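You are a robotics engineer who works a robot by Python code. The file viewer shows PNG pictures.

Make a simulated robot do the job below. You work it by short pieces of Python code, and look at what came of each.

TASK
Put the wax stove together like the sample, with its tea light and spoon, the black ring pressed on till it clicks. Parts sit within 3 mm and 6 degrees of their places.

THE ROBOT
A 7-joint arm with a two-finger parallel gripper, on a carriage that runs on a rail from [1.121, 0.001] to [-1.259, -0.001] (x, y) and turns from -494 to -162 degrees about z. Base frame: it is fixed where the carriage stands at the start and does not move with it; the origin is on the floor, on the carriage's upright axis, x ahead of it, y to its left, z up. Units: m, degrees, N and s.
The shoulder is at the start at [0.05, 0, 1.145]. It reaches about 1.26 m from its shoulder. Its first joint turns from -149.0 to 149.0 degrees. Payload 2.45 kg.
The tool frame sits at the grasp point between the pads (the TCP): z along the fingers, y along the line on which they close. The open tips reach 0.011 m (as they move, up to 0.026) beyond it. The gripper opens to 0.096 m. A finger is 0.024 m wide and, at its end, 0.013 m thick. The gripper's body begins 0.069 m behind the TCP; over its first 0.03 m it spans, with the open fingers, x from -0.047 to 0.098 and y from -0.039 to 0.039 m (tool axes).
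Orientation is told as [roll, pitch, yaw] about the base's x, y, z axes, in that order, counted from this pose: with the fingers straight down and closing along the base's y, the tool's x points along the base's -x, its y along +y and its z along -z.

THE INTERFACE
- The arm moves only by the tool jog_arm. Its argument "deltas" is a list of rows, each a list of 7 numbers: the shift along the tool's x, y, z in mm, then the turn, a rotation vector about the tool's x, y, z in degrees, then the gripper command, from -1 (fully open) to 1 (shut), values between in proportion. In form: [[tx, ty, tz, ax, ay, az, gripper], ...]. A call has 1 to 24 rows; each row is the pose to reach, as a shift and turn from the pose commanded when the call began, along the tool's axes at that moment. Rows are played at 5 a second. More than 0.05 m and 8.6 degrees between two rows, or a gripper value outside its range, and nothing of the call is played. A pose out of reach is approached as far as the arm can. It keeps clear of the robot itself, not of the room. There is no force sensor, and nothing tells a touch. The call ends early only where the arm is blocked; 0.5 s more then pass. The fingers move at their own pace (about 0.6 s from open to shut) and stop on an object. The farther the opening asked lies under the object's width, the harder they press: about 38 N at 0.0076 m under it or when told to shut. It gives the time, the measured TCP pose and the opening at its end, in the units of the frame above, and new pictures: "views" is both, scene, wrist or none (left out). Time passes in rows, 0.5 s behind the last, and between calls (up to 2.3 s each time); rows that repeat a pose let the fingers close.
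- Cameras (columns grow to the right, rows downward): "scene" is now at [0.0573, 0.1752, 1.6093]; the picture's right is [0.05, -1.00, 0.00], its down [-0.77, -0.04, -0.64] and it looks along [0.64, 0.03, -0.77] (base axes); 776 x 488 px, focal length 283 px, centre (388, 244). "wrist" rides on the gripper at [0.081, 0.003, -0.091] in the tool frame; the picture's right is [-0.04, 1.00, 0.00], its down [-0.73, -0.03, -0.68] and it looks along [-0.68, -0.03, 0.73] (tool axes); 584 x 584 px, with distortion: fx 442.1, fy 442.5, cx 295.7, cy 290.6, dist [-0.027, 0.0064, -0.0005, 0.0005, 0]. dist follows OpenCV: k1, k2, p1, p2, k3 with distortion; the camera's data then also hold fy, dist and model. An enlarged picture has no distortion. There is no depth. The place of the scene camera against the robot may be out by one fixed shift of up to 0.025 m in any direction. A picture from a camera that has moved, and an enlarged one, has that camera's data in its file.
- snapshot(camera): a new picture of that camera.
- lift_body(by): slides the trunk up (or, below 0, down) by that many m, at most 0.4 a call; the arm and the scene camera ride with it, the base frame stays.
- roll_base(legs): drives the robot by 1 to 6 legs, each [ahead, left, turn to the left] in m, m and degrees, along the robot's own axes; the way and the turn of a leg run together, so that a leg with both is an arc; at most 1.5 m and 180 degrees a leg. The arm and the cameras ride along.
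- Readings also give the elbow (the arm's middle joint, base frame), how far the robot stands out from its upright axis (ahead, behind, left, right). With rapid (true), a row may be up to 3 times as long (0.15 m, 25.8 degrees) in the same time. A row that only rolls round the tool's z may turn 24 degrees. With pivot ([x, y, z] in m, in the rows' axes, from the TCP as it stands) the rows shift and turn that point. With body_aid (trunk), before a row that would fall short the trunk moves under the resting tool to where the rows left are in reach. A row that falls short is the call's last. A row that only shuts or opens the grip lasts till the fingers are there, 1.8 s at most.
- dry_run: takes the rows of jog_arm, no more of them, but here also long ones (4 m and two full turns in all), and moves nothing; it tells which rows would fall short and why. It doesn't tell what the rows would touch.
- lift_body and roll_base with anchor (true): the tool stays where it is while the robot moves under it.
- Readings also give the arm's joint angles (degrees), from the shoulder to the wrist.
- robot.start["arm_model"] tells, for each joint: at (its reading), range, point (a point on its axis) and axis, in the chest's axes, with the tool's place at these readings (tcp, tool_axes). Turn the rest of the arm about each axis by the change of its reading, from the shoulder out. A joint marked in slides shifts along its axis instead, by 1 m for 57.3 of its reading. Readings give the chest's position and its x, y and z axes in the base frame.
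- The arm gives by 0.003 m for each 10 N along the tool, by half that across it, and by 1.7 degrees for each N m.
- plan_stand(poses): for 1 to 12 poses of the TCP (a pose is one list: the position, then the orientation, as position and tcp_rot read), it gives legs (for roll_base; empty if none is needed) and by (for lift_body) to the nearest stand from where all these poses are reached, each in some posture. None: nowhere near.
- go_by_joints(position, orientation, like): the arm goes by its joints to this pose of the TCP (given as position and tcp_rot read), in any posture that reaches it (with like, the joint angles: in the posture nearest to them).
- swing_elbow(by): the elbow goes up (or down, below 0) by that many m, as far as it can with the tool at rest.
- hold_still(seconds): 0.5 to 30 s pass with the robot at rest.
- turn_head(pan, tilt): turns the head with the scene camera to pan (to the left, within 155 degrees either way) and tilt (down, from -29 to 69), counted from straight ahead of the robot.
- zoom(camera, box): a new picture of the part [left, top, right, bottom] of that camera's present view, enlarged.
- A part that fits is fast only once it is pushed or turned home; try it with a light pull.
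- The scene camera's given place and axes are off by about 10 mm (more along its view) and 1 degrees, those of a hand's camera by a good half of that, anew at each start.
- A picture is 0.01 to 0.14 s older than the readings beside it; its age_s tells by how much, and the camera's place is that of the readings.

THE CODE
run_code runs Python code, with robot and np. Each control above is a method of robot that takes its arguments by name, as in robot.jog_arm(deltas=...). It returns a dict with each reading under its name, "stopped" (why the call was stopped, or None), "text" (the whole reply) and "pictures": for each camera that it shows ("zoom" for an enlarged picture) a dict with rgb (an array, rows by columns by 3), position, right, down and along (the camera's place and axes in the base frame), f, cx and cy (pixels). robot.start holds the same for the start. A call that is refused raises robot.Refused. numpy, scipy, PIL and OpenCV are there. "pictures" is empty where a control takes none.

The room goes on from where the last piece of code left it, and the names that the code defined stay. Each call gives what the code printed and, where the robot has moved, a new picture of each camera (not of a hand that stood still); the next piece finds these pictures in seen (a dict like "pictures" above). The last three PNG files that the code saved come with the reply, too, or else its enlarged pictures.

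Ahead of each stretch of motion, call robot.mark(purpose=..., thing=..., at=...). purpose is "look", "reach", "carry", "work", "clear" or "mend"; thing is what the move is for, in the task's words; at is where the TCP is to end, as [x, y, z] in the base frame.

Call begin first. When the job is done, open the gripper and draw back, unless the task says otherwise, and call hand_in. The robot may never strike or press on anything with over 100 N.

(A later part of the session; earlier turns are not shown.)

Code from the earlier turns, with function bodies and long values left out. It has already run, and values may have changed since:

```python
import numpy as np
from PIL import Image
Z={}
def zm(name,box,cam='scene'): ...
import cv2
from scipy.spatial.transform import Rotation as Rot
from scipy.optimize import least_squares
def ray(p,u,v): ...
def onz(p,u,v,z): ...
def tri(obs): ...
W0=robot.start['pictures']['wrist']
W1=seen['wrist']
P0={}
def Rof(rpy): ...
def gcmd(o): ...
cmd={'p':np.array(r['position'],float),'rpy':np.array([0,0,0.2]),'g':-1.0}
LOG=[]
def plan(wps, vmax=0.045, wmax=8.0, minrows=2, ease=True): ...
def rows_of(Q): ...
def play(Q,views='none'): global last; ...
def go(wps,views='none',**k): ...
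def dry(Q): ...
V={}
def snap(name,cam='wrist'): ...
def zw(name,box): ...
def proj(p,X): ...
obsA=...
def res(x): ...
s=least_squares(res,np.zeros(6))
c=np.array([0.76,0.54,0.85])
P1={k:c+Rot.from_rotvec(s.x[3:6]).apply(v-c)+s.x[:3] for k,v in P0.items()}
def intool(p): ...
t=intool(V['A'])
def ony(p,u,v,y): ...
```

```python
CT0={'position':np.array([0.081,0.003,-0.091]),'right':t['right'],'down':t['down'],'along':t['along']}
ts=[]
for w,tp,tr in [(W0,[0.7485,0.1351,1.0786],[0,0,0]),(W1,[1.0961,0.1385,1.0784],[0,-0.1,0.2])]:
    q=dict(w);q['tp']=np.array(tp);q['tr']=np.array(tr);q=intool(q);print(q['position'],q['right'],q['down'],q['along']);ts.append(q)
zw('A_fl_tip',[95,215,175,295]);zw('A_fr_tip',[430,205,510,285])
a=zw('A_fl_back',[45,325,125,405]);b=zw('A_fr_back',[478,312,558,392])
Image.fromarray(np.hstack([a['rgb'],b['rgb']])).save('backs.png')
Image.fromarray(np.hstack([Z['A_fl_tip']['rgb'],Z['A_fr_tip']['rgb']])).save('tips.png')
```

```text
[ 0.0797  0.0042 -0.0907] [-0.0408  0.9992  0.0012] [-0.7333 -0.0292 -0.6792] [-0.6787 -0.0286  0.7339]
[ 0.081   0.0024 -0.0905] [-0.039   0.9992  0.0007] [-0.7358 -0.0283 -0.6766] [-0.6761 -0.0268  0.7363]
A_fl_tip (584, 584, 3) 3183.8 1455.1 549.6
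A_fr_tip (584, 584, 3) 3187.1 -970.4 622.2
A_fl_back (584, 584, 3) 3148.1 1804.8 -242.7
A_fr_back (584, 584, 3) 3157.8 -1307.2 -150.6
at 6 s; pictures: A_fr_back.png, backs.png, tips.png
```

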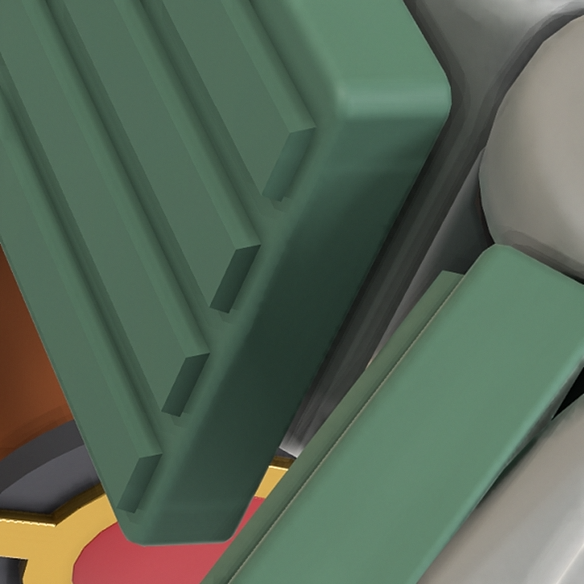

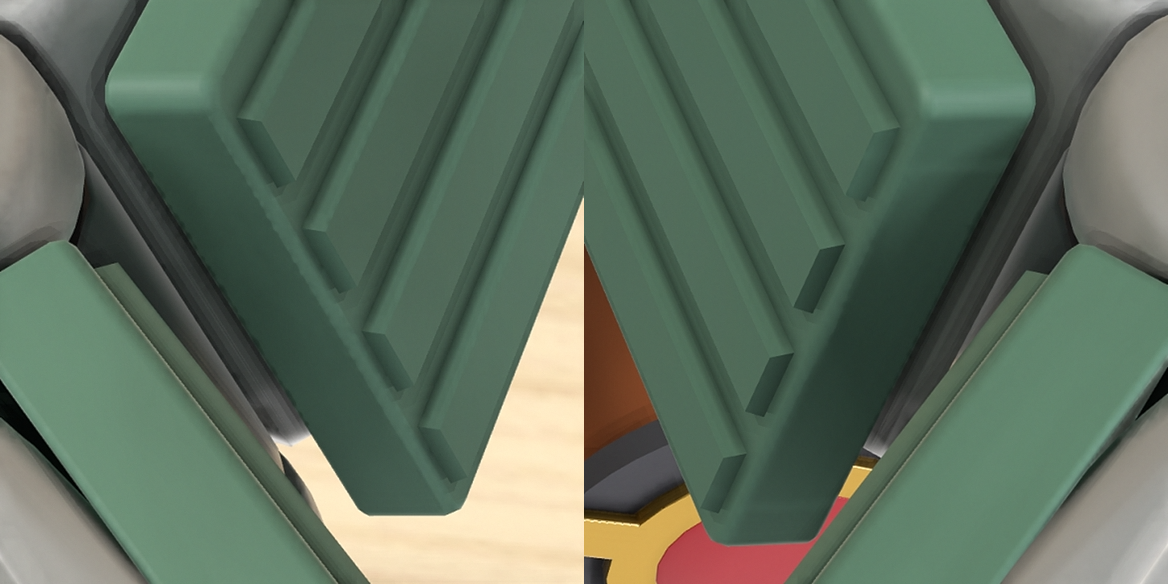

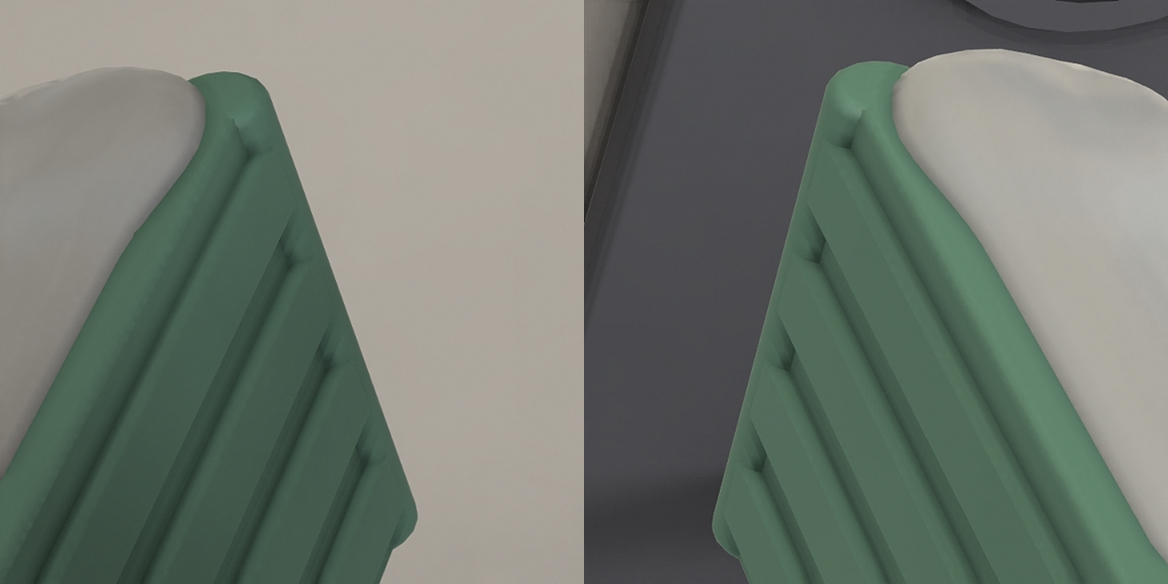

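```python
Rn=np.mean([np.array([q['right'],q['down'],q['along']]).T for q in ts+[t]],axis=0);u_,_,v_=np.linalg.svd(Rn);Rn=u_@v_
pn=np.array([0.0807,0.0033,-0.0907])
def camT(p,cal):
    q=dict(p);R=Rot.from_rotvec(cal[3:6]).as_matrix()@Rn
    q['position']=pn+cal[:3];q['right'],q['down'],q['along']=R.T;return q
Lb=[(261,121),(296,183),(323,232),(352,287),(384,335),(411,385),(442,430),(465,476)]
Rb=[(291,132),(263,195),(236,250),(211,308),(187,356),(163,410),(139,458),(118,507)]
Lt=[(248,154),(290,266),(329,369),(364,463)];Rt=[(267,148),(234,262),(203,367),(175,467)]
Lc=[(266,82),(418,522)];Rc_=[(246,78),(128,532)]
def finger_res(cal,m):
    pitch,w,zb,zt,hw,dy,off=m;o=[];h=0.0957/2+off
    for sgn,nb,nt,B,T,C in[(-1,'A_fl_back','A_fl_tip',Lb,Lt,Lc),(1,'A_fr_back','A_fr_tip',Rb,Rt,Rc_)]:
        X=[[(1.5-i)*pitch+e*w/2,sgn*h,zb] for i in range(4) for e in(1,-1)]
        o+=list(((proj(camT(Z[nb],cal),np.array(X))-B)/2).ravel())
        X=[[(1.5-i)*pitch+w/2+0.0003,sgn*(h+dy),zt] for i in range(4)]
        o+=list(((proj(camT(Z[nt],cal),np.array(X))-T)/3).ravel())
        X=[[e*hw,sgn*(h+dy),0.0107] for e in(1,-1)]
        o+=list(((proj(camT(Z[nt],cal),np.array(X))-C)/8).ravel())
    return np.r_[o,(dy-0.0007)/0.0003,off/0.0004]
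def f(x): return np.r_[finger_res(x[:6],x[6:]),x[:3]/0.004,x[3:6]/np.radians(0.6)]
s=least_squares(f,np.r_[np.zeros(6),0.005,0.003,-0.027,0.009,0.011,0.0007,0],x_scale=0.001)
print(s.x[:3]*1000,np.degrees(s.x[3:6]),s.x[6:]*1000);print(np.round(f(s.x),1))
sd=np.sqrt(np.diag(np.linalg.inv(s.jac.T@s.jac)));print(sd[:3]*1000,np.degrees(sd[3:6]))
CAL=s.x[:6].copy();FM=s.x[6:].copy()
def camW(p,cal=None,tp=None,tr=None):
    q=camT(p,CAL if cal is None else cal);R=Rof(p['tr'] if tr is None else tr)
    q['position']=(p['tp'] if tp is None else tp)+R@q['position']
    for k in('right','down','along'):q[k]=R@q[k]
    return q
def res(x):
    o=[]
    for k,(n,u,v) in obsA.items():
        X=c+Rot.from_rotvec(x[3:6]).apply(P0[k]-c)+x[:3]
        o+=list((proj(camW(Z[n]),X)[0]-[u,v])/Z[n]['f']*350)
    return np.r_[o,x[3:6]*30]
s=least_squares(res,np.zeros(6));print(s.x[:3],np.degrees(s.x[3:]),res(s.x))
P1={k:c+Rot.from_rotvec(s.x[3:6]).apply(v-c)+s.x[:3] for k,v in P0.items()}
for k in['light top','ring top','seat top','sample handle end','label2']:print(k,P1[k])
```

```text
[ 1.5141 -0.604  -2.9661] [ 0.0121 -0.4689 -0.0186] [  5.4267   2.8313 -30.5134   8.3043  11.6739  -0.2688  -0.1031]
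[-0.1  0.6 -0.7 -1.1  0.7  0.2  1.8 -0.1 -0.4 -0.1  0.7  0.2 -1.9  0.1
  0.2  0.7  0.8  0.3  0.1 -0.7 -0.4 -0.7 -0.2  0.5 -1.6 -0.1 -1.1 -0.7
 -0.5  0.4 -0.7 -0.2  0.3 -0.4 -0.3 -0.7  0.   0.6 -0.2  0.3  1.  -0.2
  0.1  0.1 -0.9 -0.2 -0.2 -0.3  0.4  0.5  0.6  0.9  1.4 -0.7  1.2 -0.8
 -3.2 -0.3  0.4 -0.2 -0.7  0.  -0.8 -0. ]
[0.6992 0.2235 0.9735] [0.0637 0.1871 0.0786]
[-0.0048 -0.0036 -0.0274] [-0.2076  0.3123 -0.0914] [ 0.0537 -0.4535  0.9512  0.6767 -0.9351  1.1894  1.5621  0.6777 -2.597
 -0.8674 -0.0494 -0.4933  0.4818  0.3263  0.6104 -1.0297 -0.1087  0.1635
 -0.0479]
light top [0.7647 0.6326 0.8255]
ring top [0.8379 0.6298 0.8189]
seat top [0.6561 0.481  0.8235]
sample handle end [0.7053 0.6574 0.8872]
label2 [0.6993 0.5794 0.809 ]
at 6 s; pictures: none, as the robot has not moved
```

```python
r=go([([0.775,0.605,0.965],105,gcmd(0.056)),([0.7647,0.6326,0.905],105,gcmd(0.054))])
snap('B');zw('B_light',[190,60,390,260]);zw('B_f',[90,130,490,400])
```

```text
n 8 cmd [0.7647 0.6326 0.905 ] [  0.   0. 105.] | got [0.7629, 0.6325, 0.9051] [-0.1, -0.1, 104.8] open 0.0544 stopped None J [-59.6, 88.2, 6.2, 9.3, 0.0, -88.1, -44.9] chest [0.3487, 0.0006, 1.1455]
B_light (584, 584, 3) 1280.9 308.8 672.5
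B_f (584, 584, 3) 640.3 300.6 329.3
at 9 s; pictures: scene, wrist, B_light.png, B_f.png
```

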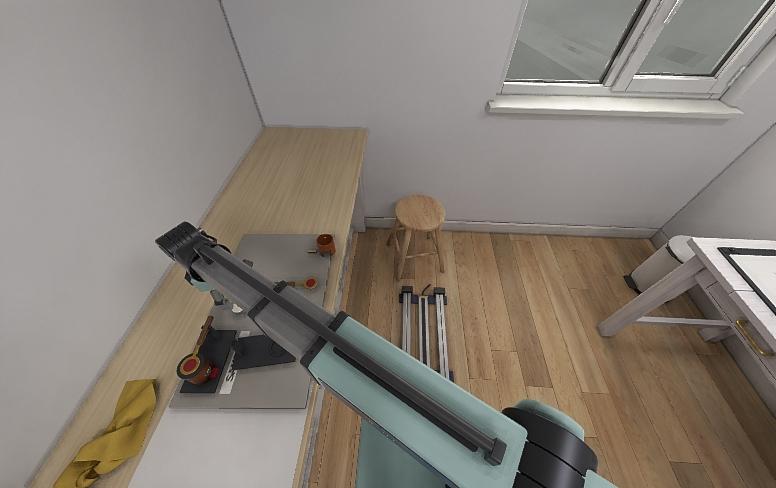

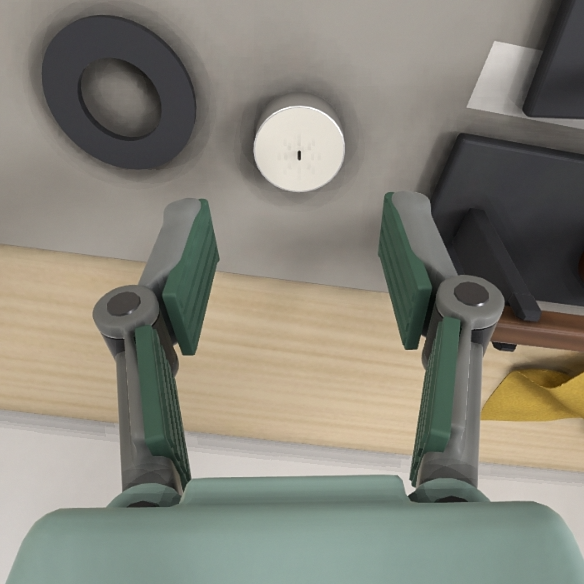

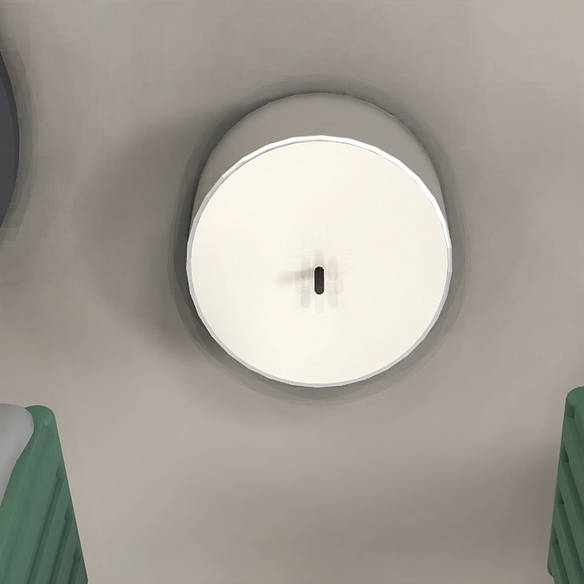

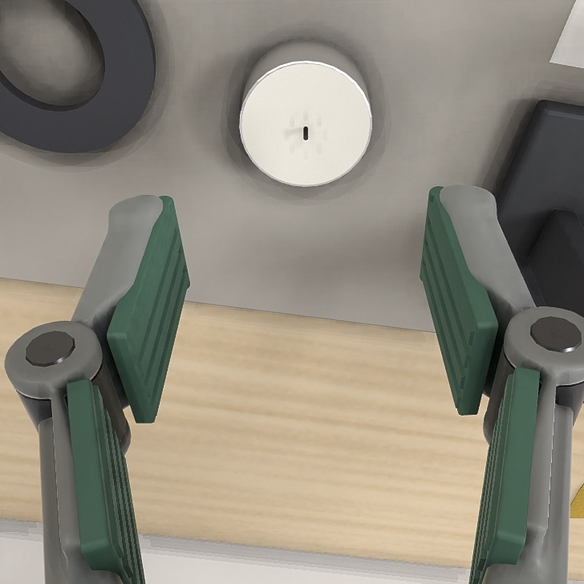

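```python
from scipy.ndimage import map_coordinates,gaussian_filter
zw('B_ring',[30,5,210,185]);zw('B_lab',[440,20,584,164])
def circ(c,r,ang,n=None):
    a=np.radians(ang);P=np.c_[np.cos(a),np.sin(a),0*a]*r
    if n is not None: P=Rot.from_rotvec([n[0],n[1],0]).apply(P)
    return np.array(c)+P
def edges(cam,c,r,ang,win=8,pol=0,sig=1.0,thr=2,chan=None,n=None):
    im=cam['rgb'].astype(float)
    im=gaussian_filter(im.mean(2) if chan is None else im@np.array(chan),sig)
    p=proj(cam,circ(c,r,ang,n));t_=proj(cam,circ(c,r,ang+0.5,n))-p;nn=np.c_[t_[:,1],-t_[:,0]];nn/=np.linalg.norm(nn,axis=1)[:,None]
    nn*=np.sign(((proj(cam,circ(c,r*1.02,ang,n))-p)*nn).sum(1))[:,None]
    s=np.arange(-win,win+.01,.25);out=[]
    for a,b in zip(p,nn):
        q=a+s[:,None]*b
        if q.min()<2 or q[:,0].max()>im.shape[1]-3 or q[:,1].max()>im.shape[0]-3: continue
        v=map_coordinates(im,[q[:,1],q[:,0]],order=3,prefilter=False);g=np.gradient(v,.25)
        g=np.abs(g) if pol==0 else g*pol
        i=g.argmax()
        if g[i]>thr and 0<i<len(s)-1: out.append(q[i])
    return np.array(out)
def rays(cam,pts):
    pts=np.array(pts,float)
    return cam['along']+np.outer((pts[:,0]-cam['cx'])/cam['f'],cam['right'])+np.outer((pts[:,1]-cam['cy'])/cam['f'],cam['down'])
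def plane(cam,pts,z):
    d=rays(cam,pts);return cam['position']+d*((z-cam['position'][2])/d[:,2])[:,None]
def cres(cam,pts,c,r): return np.linalg.norm(plane(cam,pts,c[2])[:,:2]-np.array(c[:2]),axis=1)-r
def fitc(obs,c,r,fix_z=False,fix_r=False):
    def f(x):
        cc=[x[0],x[1],c[2] if fix_z else x[2]];rr=r if fix_r else x[3]
        return np.concatenate([cres(cam,p,cc,rr) for cam,p in obs])*1000
    s=least_squares(f,[*c,r],loss='soft_l1',f_scale=0.15,x_scale=0.001);x=s.x
    return np.array([x[0],x[1],c[2] if fix_z else x[2]]),(r if fix_r else x[3]),np.median(np.abs(f(x)))
def draw(cam,curves=(),pts=()):
    im=np.ascontiguousarray(cam['rgb']).copy()
    for C in curves:
        q=proj(cam,C);cv2.polylines(im,[np.round(q*16).astype(np.int32)],False,(0,255,255),1,cv2.LINE_AA,4)
    for P in pts:
        for q in P: cv2.circle(im,tuple(np.round(q*16).astype(int)),20,(255,0,0),-1,cv2.LINE_AA,4)
    return im
def save(name,*ims): Image.fromarray(np.hstack(ims)).save(name+'.png')
ALL=np.arange(0,360,6.)
E={}
def track(name,seed,z,ang=ALL,key=None,**k):
    cam=camW(Z[name]) if 'tp' in Z[name] else Z[name]
    P=plane(cam,seed,z);c0,r0,_=fitc([(cam,seed)],[*P[:,:2].mean(0),z],np.linalg.norm(P[:,:2]-P[:,:2].mean(0),axis=1).mean(),fix_z=True)
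    for w in(6,3):
        p=edges(cam,c0,r0,ang,win=w,**k);c0,r0,e=fitc([(cam,p)],c0,r0,fix_z=True)
    print(name,key,c0,round(r0,5),round(e,3),len(p));E[(name,key)]=p;return cam,p
a=track('A_light',[(384,353),(461,296),(539,353),(461,408)],0.8255,key='light',pol=-1)
b=track('B_light',[(186,262),(319,135),(452,262),(319,388)],0.8255,key='light',pol=-1)
print(fitc([a,b],[0.765,0.633,0.825],0.019))
a2=track('A_light',[(38,272),(163,181),(288,280),(163,366)],0.819,key='ring',ang=np.arange(10,200,4.),pol=1)
b2=track('B_ring',[(38,235),(540,350),(300,530),(380,533),(90,390)],0.819,key='ring',ang=np.arange(0,200,4.),pol=1)
print(fitc([a2,b2],[0.838,0.63,0.819],0.03))
save('chk',draw(a[0],pts=[a[1],a2[1]]),draw(b[0],pts=[b[1]]),draw(b2[0],pts=[b2[1]]))
for y,pts in [(-0.0272,[(173,198),(189,285),(154,422),(130,329)]),(0.0272,[(430,189),(420,276),(459,414),(477,322)])]:
    for q in pts: print(ony(camT(Z['B_f'],CAL),*q,y))
```

```text
B_ring (584, 584, 3) 1398.1 855.7 918.1
B_lab (584, 584, 3) 1742.9 -571.3 1083.7
A_light light [0.7646 0.6334 0.8255] 0.01902 0.058 60
B_light light [0.7618 0.6335 0.8255] 0.01899 0.034 60
(array([0.7628, 0.6349, 0.8235]), np.float64(0.019269479603435433), np.float64(0.8814287729532414))
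A_light ring [0.839  0.6309 0.819 ] 0.02985 0.017 48
B_ring ring [0.8359 0.6311 0.819 ] 0.02985 0.064 42
(array([0.8381, 0.6353, 0.8143]), np.float64(0.029830371167557043), np.float64(0.6243977179502849))
[ 0.0106 -0.0272  0.0248]
[-0.0121 -0.0272  0.0234]
[-0.0077 -0.0272 -0.0209]
[ 0.0135 -0.0272 -0.019 ]
[0.0106 0.0272 0.0247]
[-0.0128  0.0272  0.025 ]
[-0.0069  0.0272 -0.0215]
[ 0.0148  0.0272 -0.0212]
at 9 s; pictures: B_ring.png, B_lab.png, chk.png
```

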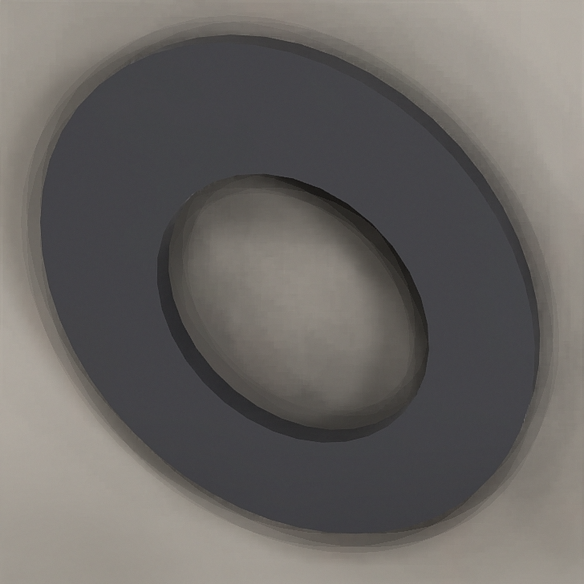

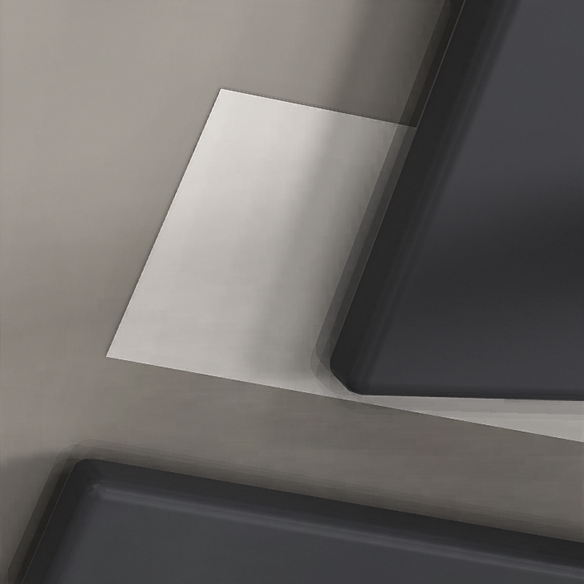

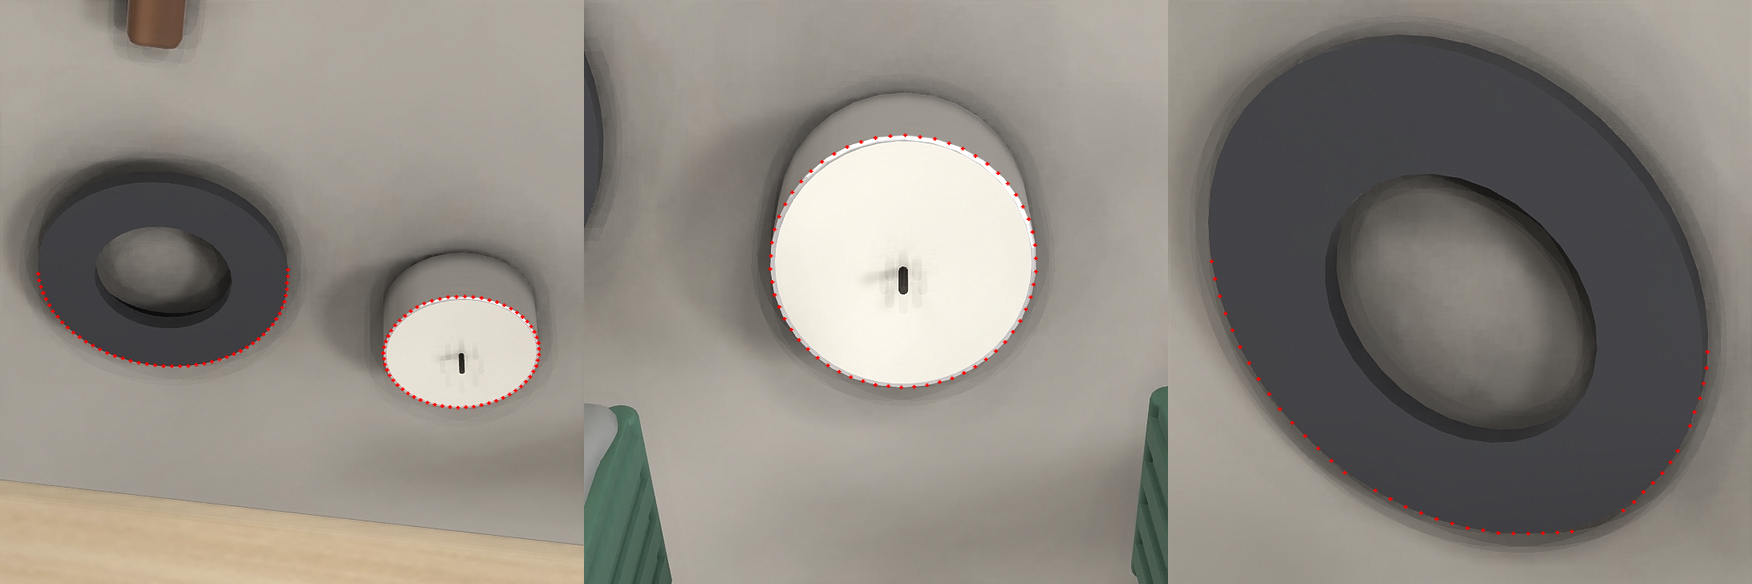

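```python
POSE={'A':(np.array([0.83,0.43,1.03]),np.array([0,0,105.])),'B':(cmd['p'].copy(),cmd['rpy'].copy())}
for n,p in Z.items():
    if n[:2] in('A_','B_'): p['mp'],p['mr']=p['tp'],p['tr'];p['tp'],p['tr']=POSE[n[0]]
def zw(name,box):
    p=zm(name,box,'wrist');p['mp']=np.array(last['position']);p['mr']=np.array(last['tcp_rot']);p['tp']=cmd['p'].copy();p['tr']=cmd['rpy'].copy();p['open']=last['opening'];return p
def tipz(o): return 0.026-0.06*(1-np.sqrt(1-((o/2-0.008)/0.06)**2))
cB=camW(Z['B_light']);cA=camW(Z['A_light'])
print(fitc([(cA,E['A_light','light']),(cB,E['B_light','light'])],[0.765,0.633,0.825],0.019))
print(fitc([(cA,E['A_light','light'])],[0.765,0.633,0.825],0.019,fix_r=True))
cl,rl,e=fitc([(cB,E['B_light','light'])],[0.765,0.633,0.825],0.019,fix_r=True);print(cl)
print(fitc([(cA,E['A_light','ring']),(camW(Z['B_ring']),E['B_ring','ring'])],[0.838,0.63,0.819],0.03))
print(fitc([(camW(Z['B_ring']),E['B_ring','ring'])],[0.838,0.63,0.819],0.03,fix_r=True))
def zof(cam,pts,c,r):
    return least_squares(lambda z:cres(cam,pts,[c[0],c[1],z[0]],r)*1000,[c[2]-0.005],x_scale=0.001).x[0]
print('light bottom',zof(cB,[(319,93),(270,102),(370,102)],cl,0.019))
print('label',tri([(camW(Z['A_samp']),141,33),(camW(Z['B_lab']),220,89)]),tri([(camW(Z['A_samp']),111,103),(camW(Z['B_lab']),106,356)]))
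cb=camW(Z['A_base'])
inner=[(178,350),(193,297),(250,247),(320,231),(372,255),(385,292),(360,350),(300,395),(235,408),(190,392)]
ci,ri,e=fitc([(cb,inner)],[0.656,0.481,0.823],0.02,fix_z=True);print('seat in',ci,ri,e)
outer=[(160,365),(180,405),(235,424),(305,408),(375,357),(406,288)]
print('seat out',fitc([(cb,outer)],[0.656,0.481,0.823],0.024,fix_z=True))
print('seat bottom outer',zof(cb,[(320,202),(260,212)],ci,0.024),'inner',zof(cb,[(300,372),(235,395),(350,330)],ci,ri))
```

```text
(array([0.7624, 0.6355, 0.8206]), np.float64(0.019392149226112203), np.float64(0.44144078306006596))
(array([0.7623, 0.6328, 0.8232]), 0.019, np.float64(0.05800670558619818))
[0.7635 0.6335 0.8252]
(array([0.8381, 0.6316, 0.8143]), np.float64(0.031416137214148675), np.float64(0.6759820941776833))
(array([0.8378, 0.6316, 0.8179]), 0.03, np.float64(0.060681791314734154))
light bottom 0.8091056957035827
label (array([0.6963, 0.5802, 0.8056]), [np.float64(0.0003359685402293893), np.float64(0.00033596854022937113)]) (array([0.6944, 0.6068, 0.8046]), [np.float64(0.0003109980614871854), np.float64(0.0003109980614871618)])
seat in [0.6545 0.4793 0.823 ] 0.01960133037934126 0.22162899583768464
seat out (array([0.6547, 0.479 , 0.823 ]), np.float64(0.023595316490267942), np.float64(0.25055307518043013))
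seat bottom outer 0.8200007062508509 inner 0.8164259695942306
at 9 s; pictures: none, as the robot has not moved
```

```python
gp=np.array([0.7635,0.6335,0.8424])
robot.mark(purpose='reach',thing='tea light',at=gp.tolist())
Q=plan([(gp,105,None)],vmax=0.025)
g=Q[-1].copy();g[6]=gcmd(0.032)
r=play(np.vstack([Q,Q[-1],g]))
zw('C_light',[170,140,430,400])
```

```text
n 7 cmd [0.7635 0.6335 0.8424] [  0.   0. 105.] | got [0.7623, 0.6329, 0.8432] [-0.1, -0.1, 104.8] open 0.0316 stopped None J [-59.8, 83.3, 6.4, 9.4, 0.0, -83.2, -44.8] chest [0.3487, 0.0006, 1.1455]
C_light (584, 584, 3) 988.2 282.4 338.2
at 11 s; pictures: scene, wrist, C_light.png
```

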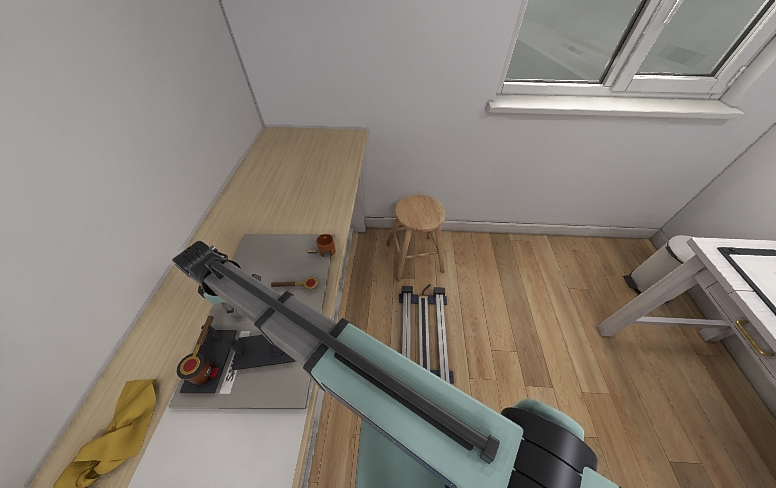

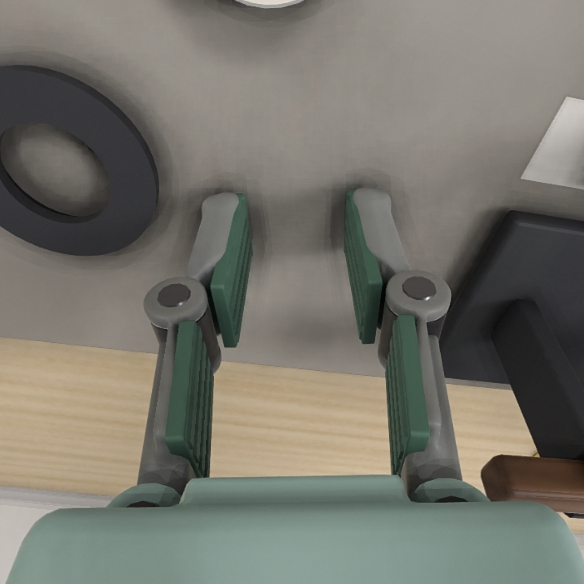

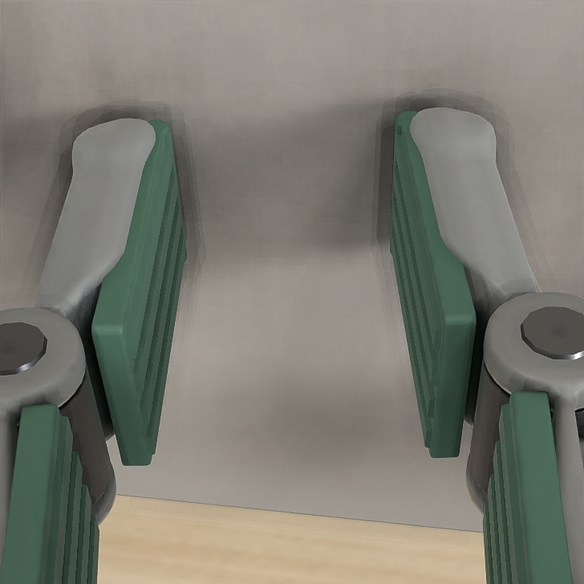

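```python
zw('C_ring',[0,55,210,265]);zw('C_lab',[484,90,584,190]);zw('C_top',[210,0,330,120])
zm('u_1',[205,270,305,360])
save('chk',Z['C_ring']['rgb'],Z['C_lab']['rgb'],Z['C_top']['rgb'])
```

```text
C_ring (584, 584, 3) 1199.8 816.7 651.3
C_lab (584, 584, 3) 2510.8 -1075.0 1155.3
C_top (584, 584, 3) 2109.5 416.6 1400.1
u_1 (488, 776, 3) 1535.1 1109.2 -141.0
at 11 s; pictures: C_top.png, u_1.png, chk.png
```

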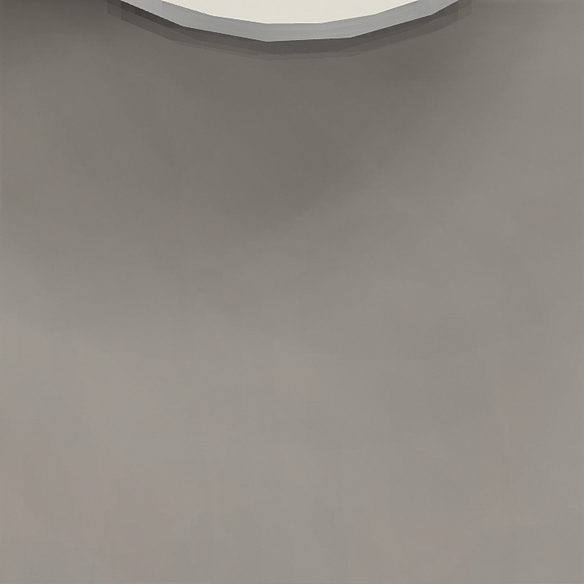

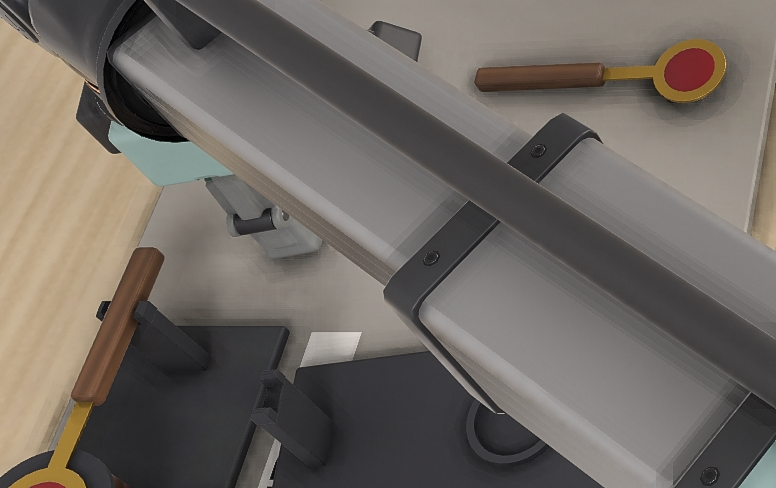

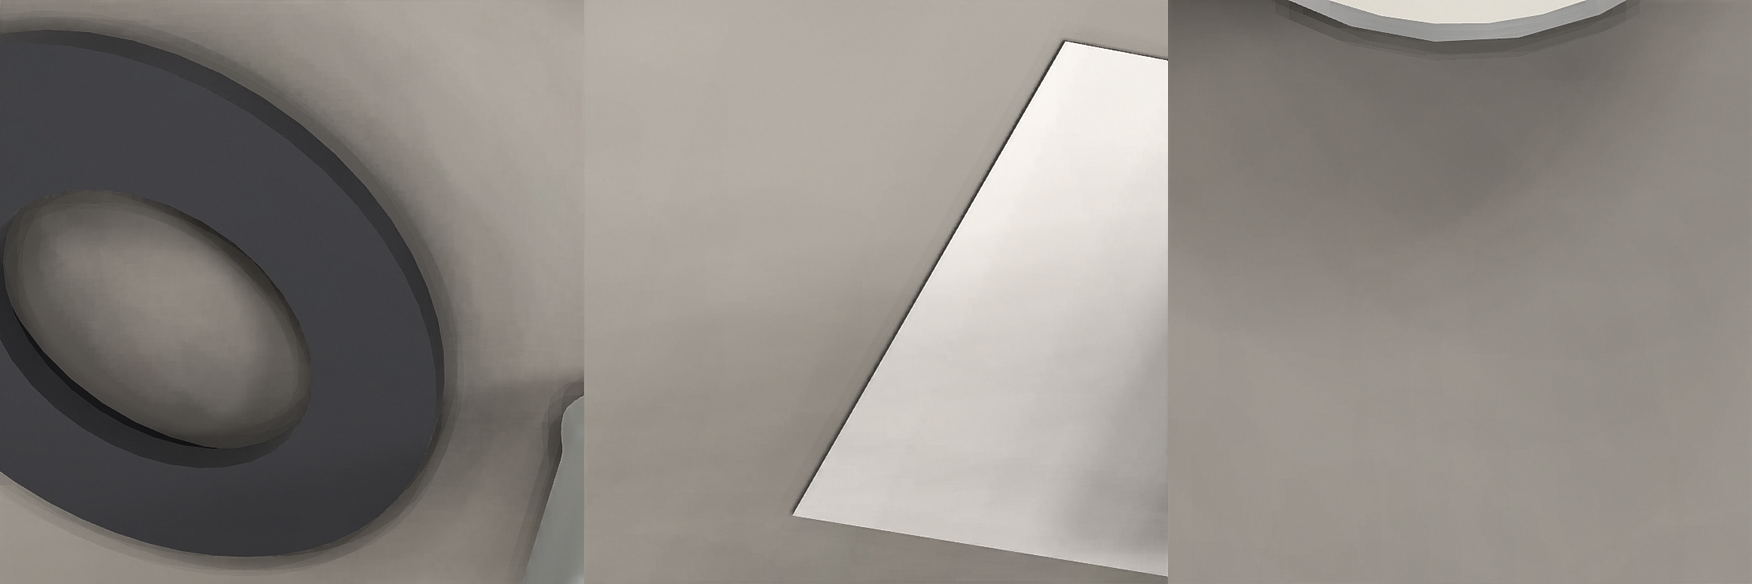

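```python
print('label',tri([(camW(Z['C_lab']),1065-584,41),(camW(Z['B_lab']),220,89)]),tri([(camW(Z['C_lab']),793-584,515),(camW(Z['B_lab']),106,356)]))
c2=track('C_ring',[(0,472),(120,535),(240,556),(370,517),(436,430)],0.818,key='ring',ang=np.arange(60,175,3.),pol=1)
print(fitc([c2,(camW(Z['B_ring']),E['B_ring','ring'])],[0.838,0.63,0.819],0.03))
print(fitc([c2],[0.838,0.63,0.819],0.03,fix_r=True))
cT=camW(Z['C_top'])
print(fitc([(cT,[(121,0),(190,24),(268,41),(350,38),(425,14),(457,0)])],[0.78,0.56,0.825],0.019,fix_z=True,fix_r=True))
for y,pts in [(-0.0158,[(170,123),(187,258),(151,464),(121,331)]),(0.0158,[(397,116),(391,252),(431,457),(446,320)])]:
    for q in pts: print(ony(camT(Z['C_light'],CAL),*q,y))
for l in LOG: print(np.array(l[1])-l[0]['p'],np.array(l[2])-l[0]['rpy'])
```

```text
label (array([0.6989, 0.5795, 0.8104]), [np.float64(5.972782120170605e-06), np.float64(5.972782120287254e-06)]) (array([0.6974, 0.6052, 0.8103]), [np.float64(2.2029206194756126e-05), np.float64(2.202920619480462e-05)])
C_ring ring [0.8381 0.6309 0.818 ] 0.03099 0.073 36
(array([0.8373, 0.6309, 0.8192]), np.float64(0.029902737023265246), np.float64(0.07057777169520128))
(array([0.8363, 0.6283, 0.8218]), 0.03, np.float64(0.069185487369533))
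(array([0.7873, 0.5558, 0.825 ]), 0.019, np.float64(0.04196149377797692))
[ 0.0102 -0.0158  0.0279]
[-0.0131 -0.0158  0.0269]
[-0.0053 -0.0158 -0.0207]
[ 0.0166 -0.0158 -0.0219]
[0.0108 0.0158 0.0268]
[-0.0128  0.0158  0.0266]
[-0.0023  0.0158 -0.0232]
[ 0.0187  0.0158 -0.024 ]
[ 0.0006 -0.0003  0.0014] [-0.3 -0.2 -0.2]
[-0.0018 -0.0001  0.0001] [-0.1 -0.1 -0.2]
[-0.0012 -0.0006  0.0008] [-0.1 -0.1 -0.2]
at 11 s; pictures: none, as the robot has not moved
```

```python
robot.mark(purpose='mend',thing='tea light',at=[0.7873,0.5558,0.841])
r=go([([0.769,0.615,0.862],105,gcmd(0.048)),([0.7873,0.5558,0.866],105,gcmd(0.056))],vmax=0.03)
zw('D_light',[180,80,420,320])
```

```text
n 6 cmd [0.7873 0.5558 0.866 ] [  0.   0. 105.] | got [0.7866, 0.5556, 0.8663] [-0.1, -0.1, 104.8] open 0.0556 stopped None J [-54.7, 84.8, 4.8, 7.8, 0.1, -84.7, -49.9] chest [0.3487, 0.0006, 1.1455]
D_light (584, 584, 3) 1068.3 281.7 512.3
at 12 s; pictures: scene, wrist, D_light.png
```

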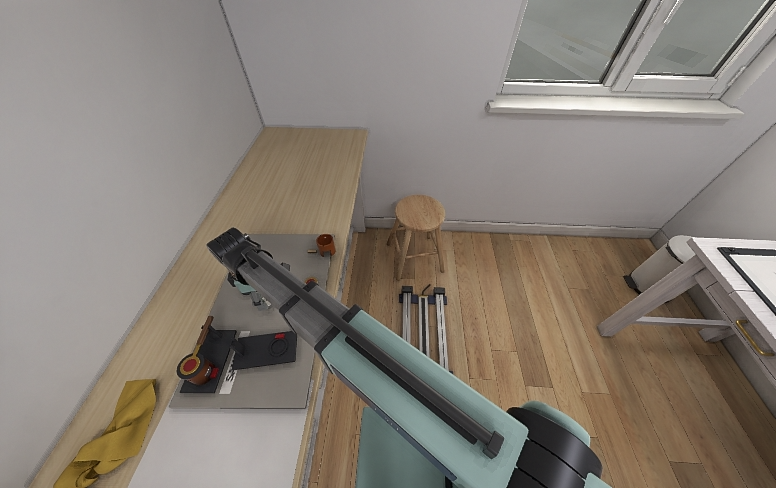

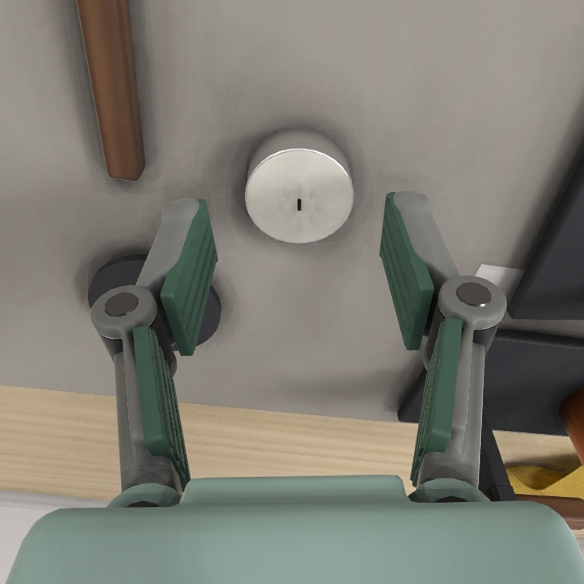

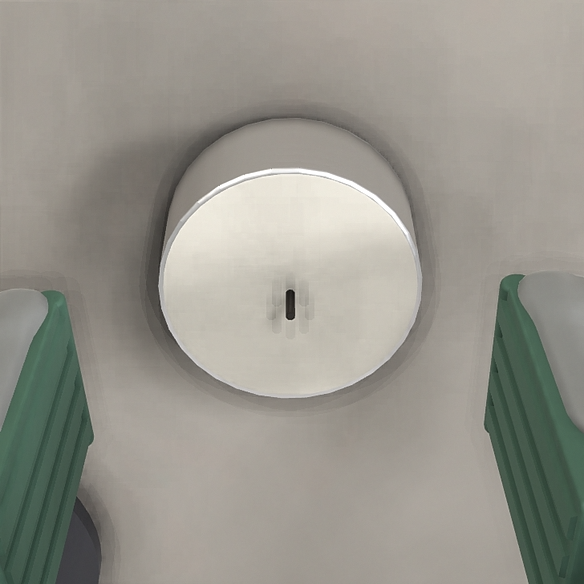

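```python
d=track('D_light',[(159,286),(290,168),(422,286),(290,398)],0.8258,key='light',pol=-1)
cl,_,e=fitc([d],[0.787,0.556,0.826],0.019,fix_r=True);print(cl,e, 'tool',Rof(cmd['rpy']).T@(cl-cmd['p']))
print('bottom',zof(d[0],[(290,117)],cl,0.019))
zw('D_spoon',[20,0,220,200])
gp=np.array([cl[0],cl[1],cl[2]-0.016+0.0052+0.025]);print(gp)
robot.mark(purpose='mend',thing='tea light',at=gp.tolist())
Q=plan([(gp,105,gcmd(0.048))],vmax=0.02)
g=Q[-1].copy();g[6]=gcmd(0.041)
r=play(np.vstack([Q,g]))
zw('E_light',[180,130,420,370])
```

```text
D_light light [0.7867 0.5554 0.8258] 0.01889 0.038 59
[0.7865 0.5559 0.825 ] 0.03885361421491346 tool [-0.0003  0.0007  0.041 ]
bottom 0.8088006074133229
D_spoon (584, 584, 3) 1258.5 799.8 841.6
[0.7865 0.5559 0.8392]
n 5 cmd [0.7865 0.5559 0.8392] [  0.   0. 105.] | got [0.7882, 0.5557, 0.839] [-0.2, -0.1, 104.8] open 0.0403 stopped None J [-54.7, 82.5, 4.9, 7.9, 0.1, -82.4, -49.8] chest [0.3487, 0.0006, 1.1455]
E_light (584, 584, 3) 1070.5 281.7 390.8
at 14 s; pictures: scene, wrist, D_spoon.png, E_light.png
```

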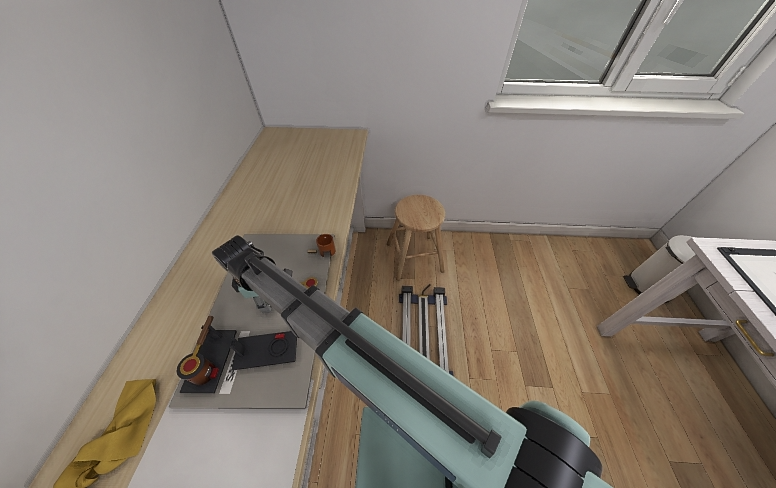

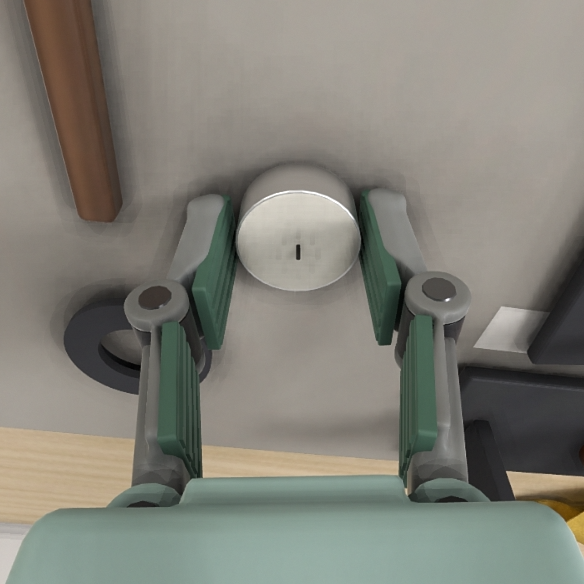

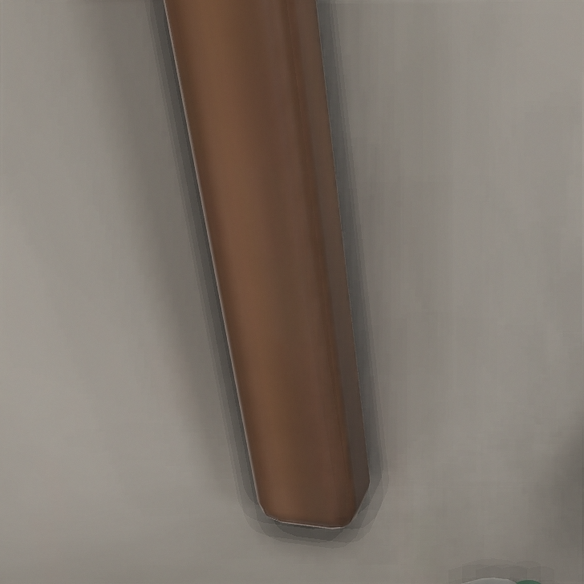

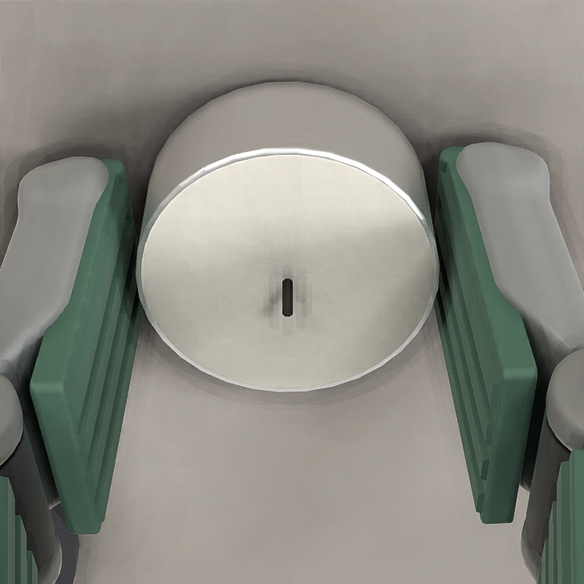

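```python
def grip(o,n=1):
    q=np.r_[cmd['p'],cmd['rpy'],gcmd(o)];return play([q]*n)
e_=track('E_light',[(136,272),(288,148),(440,272),(288,392)],0.825,key='light',pol=-1)
print(fitc([e_],[0.787,0.556,0.826],0.019,fix_r=True))
r=grip(0.0358)
zw('F_light',[180,130,420,370])
```

```text
E_light light [0.7863 0.5558 0.825 ] 0.01905 0.032 59
(array([0.7864, 0.5556, 0.8253]), 0.019, np.float64(0.032271795126763425))
n 1 cmd [0.7865 0.5559 0.8392] [  0.   0. 105.] | got [0.7881, 0.5558, 0.839] [-0.2, -0.1, 104.8] open 0.0379 stopped None J [-54.8, 82.5, 4.9, 7.9, 0.1, -82.4, -49.8] chest [0.3487, 0.0006, 1.1455]
F_light (584, 584, 3) 1070.5 281.7 390.8
at 15 s; pictures: scene, wrist, F_light.png
```

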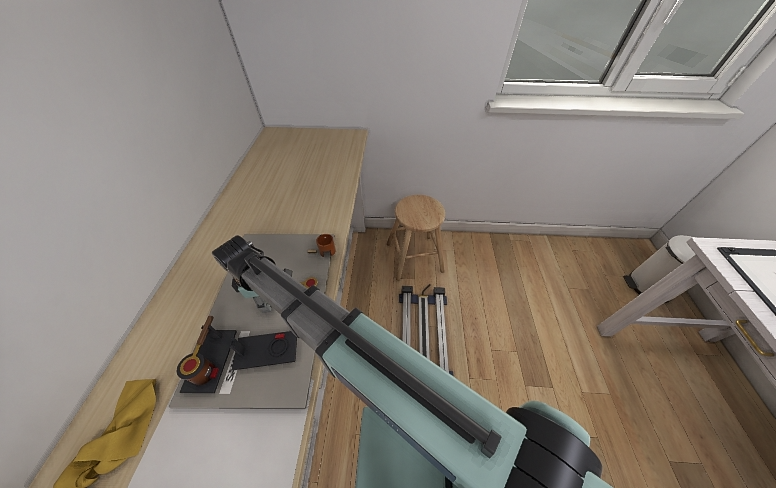

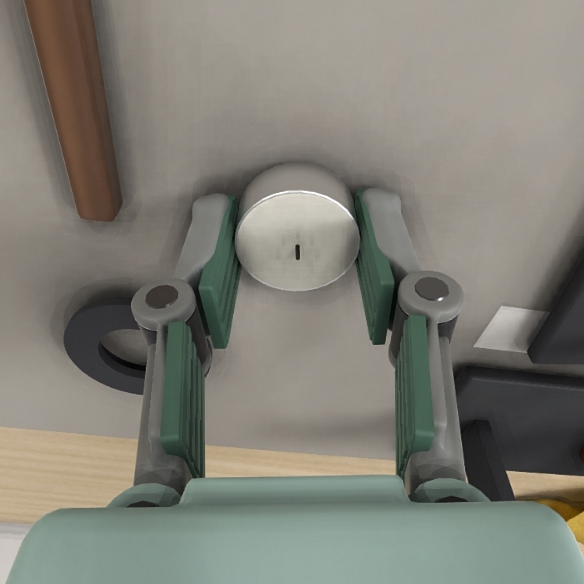

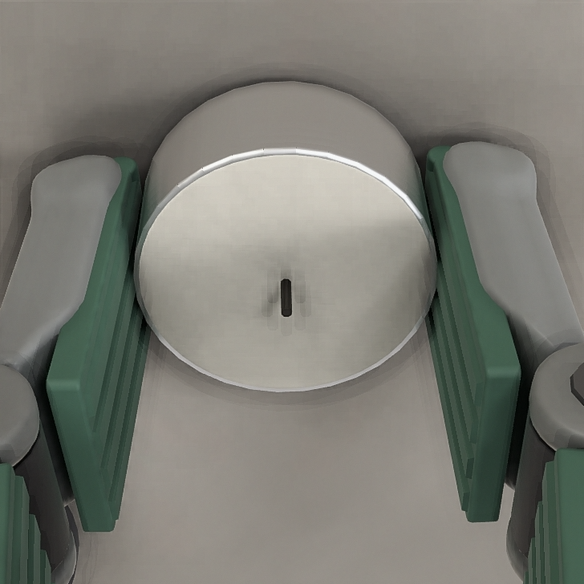

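```python
robot.mark(purpose='carry',thing='tea light',at=[0.6555,0.480,0.848])
r=go([([0.782,0.552,0.868],101,None),([0.72,0.51,0.905],55,None),([0.6555,0.480,0.892],10.6,None)])
zw('G_seat',[170,60,430,320])
```

```text
n 14 cmd [0.6555 0.48   0.892 ] [ 0.   0.  10.6] | got [0.6558, 0.4802, 0.893] [0.1, 0.0, 10.3] open 0.0379 stopped None J [-61.4, 86.3, 1.1, 3.8, 0.1, -86.1, 51.1] chest [0.3487, 0.0006, 1.1455]
G_seat (584, 584, 3) 984.5 282.5 517.8
at 18 s; pictures: scene, wrist, G_seat.png
```

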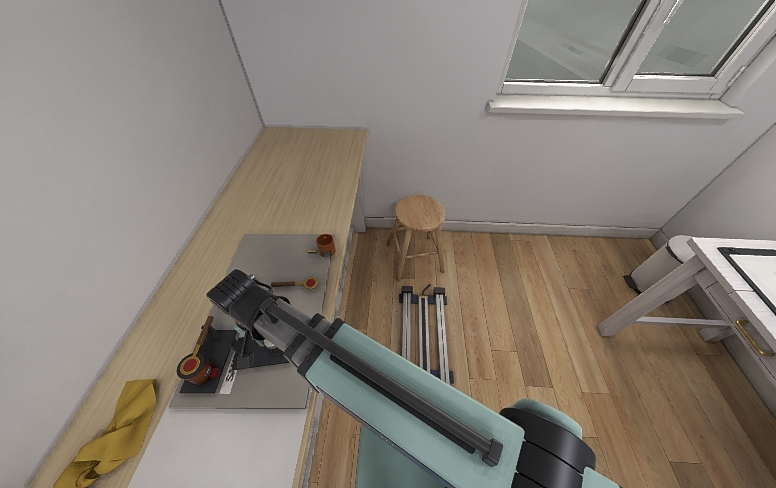

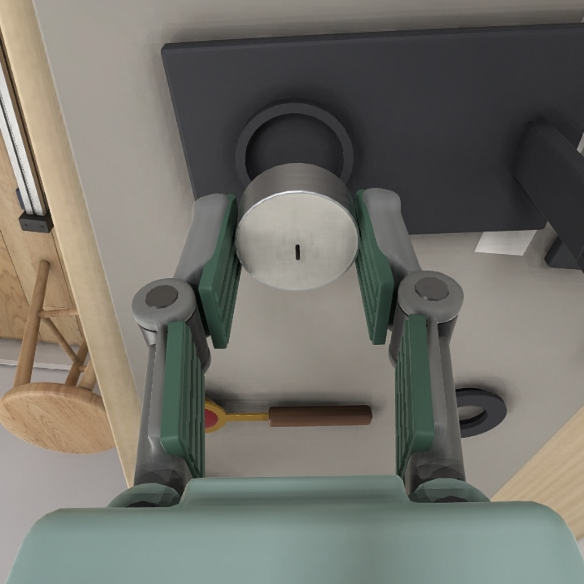

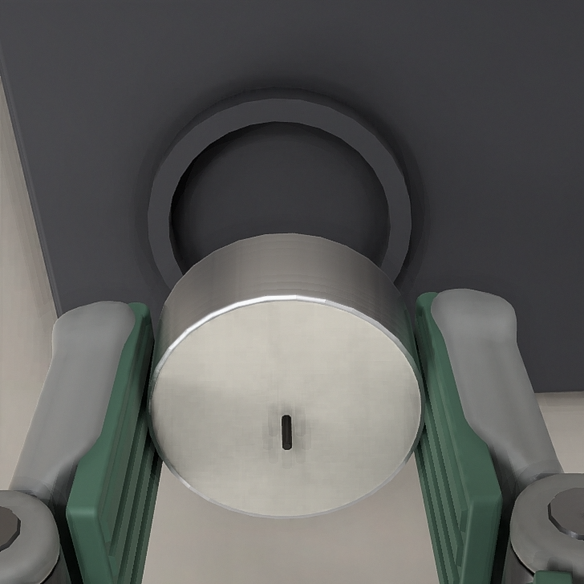

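```python
zw('G_seat2',[225,85,365,225]);zw('G_lab',[464,200,564,300]);zw('G_spoon',[195,330,385,520]);zw('G_edge',[140,0,584,250])
p=Z['G_seat2'];Image.fromarray(np.clip(p['rgb'].astype(float)*2.5-40,0,255).astype(np.uint8)).save('G_seat2b.png')
cam=camW(Z['G_seat'])
gi=track('G_seat',[(169,220),(279,122),(390,220),(200,153),(360,155)],0.8245,key='seat_in',ang=np.arange(85,296,4.),pol=1,thr=0.5)
go_=track('G_seat',[(148,220),(279,98),(411,220),(185,135),(375,135)],0.8245,key='seat_out',ang=np.arange(85,296,4.),pol=-1,thr=0.3)
gl=track('G_seat',[(148,408),(286,295),(422,408),(286,519)],0.878,key='light',ang=np.r_[np.arange(130,250,4.),np.arange(-50,70,4.)],pol=-1)
print(fitc([gl],[0.655,0.48,0.878],0.019,fix_r=True))
save('chk',draw(cam,pts=[gi[1],go_[1],gl[1]]),Z['G_lab']['rgb'],Z['G_spoon']['rgb'])
```

```text
G_seat2 (584, 584, 3) 1830.7 295.0 855.3
G_lab (584, 584, 3) 2535.6 -968.7 526.4
G_spoon (584, 584, 3) 1345.1 309.7 -119.9
G_edge (584, 584, 3) 572.4 204.2 393.9
G_seat seat_in [0.6553 0.479  0.8245] 0.01944 0.037 53
G_seat seat_out [0.6554 0.479  0.8245] 0.02316 0.041 53
G_seat light [0.655 0.48  0.878] 0.01871 0.072 54
(array([0.6563, 0.4802, 0.8763]), 0.019, np.float64(0.07403210655238662))
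at 18 s; pictures: G_edge.png, G_seat2b.png, chk.png
```

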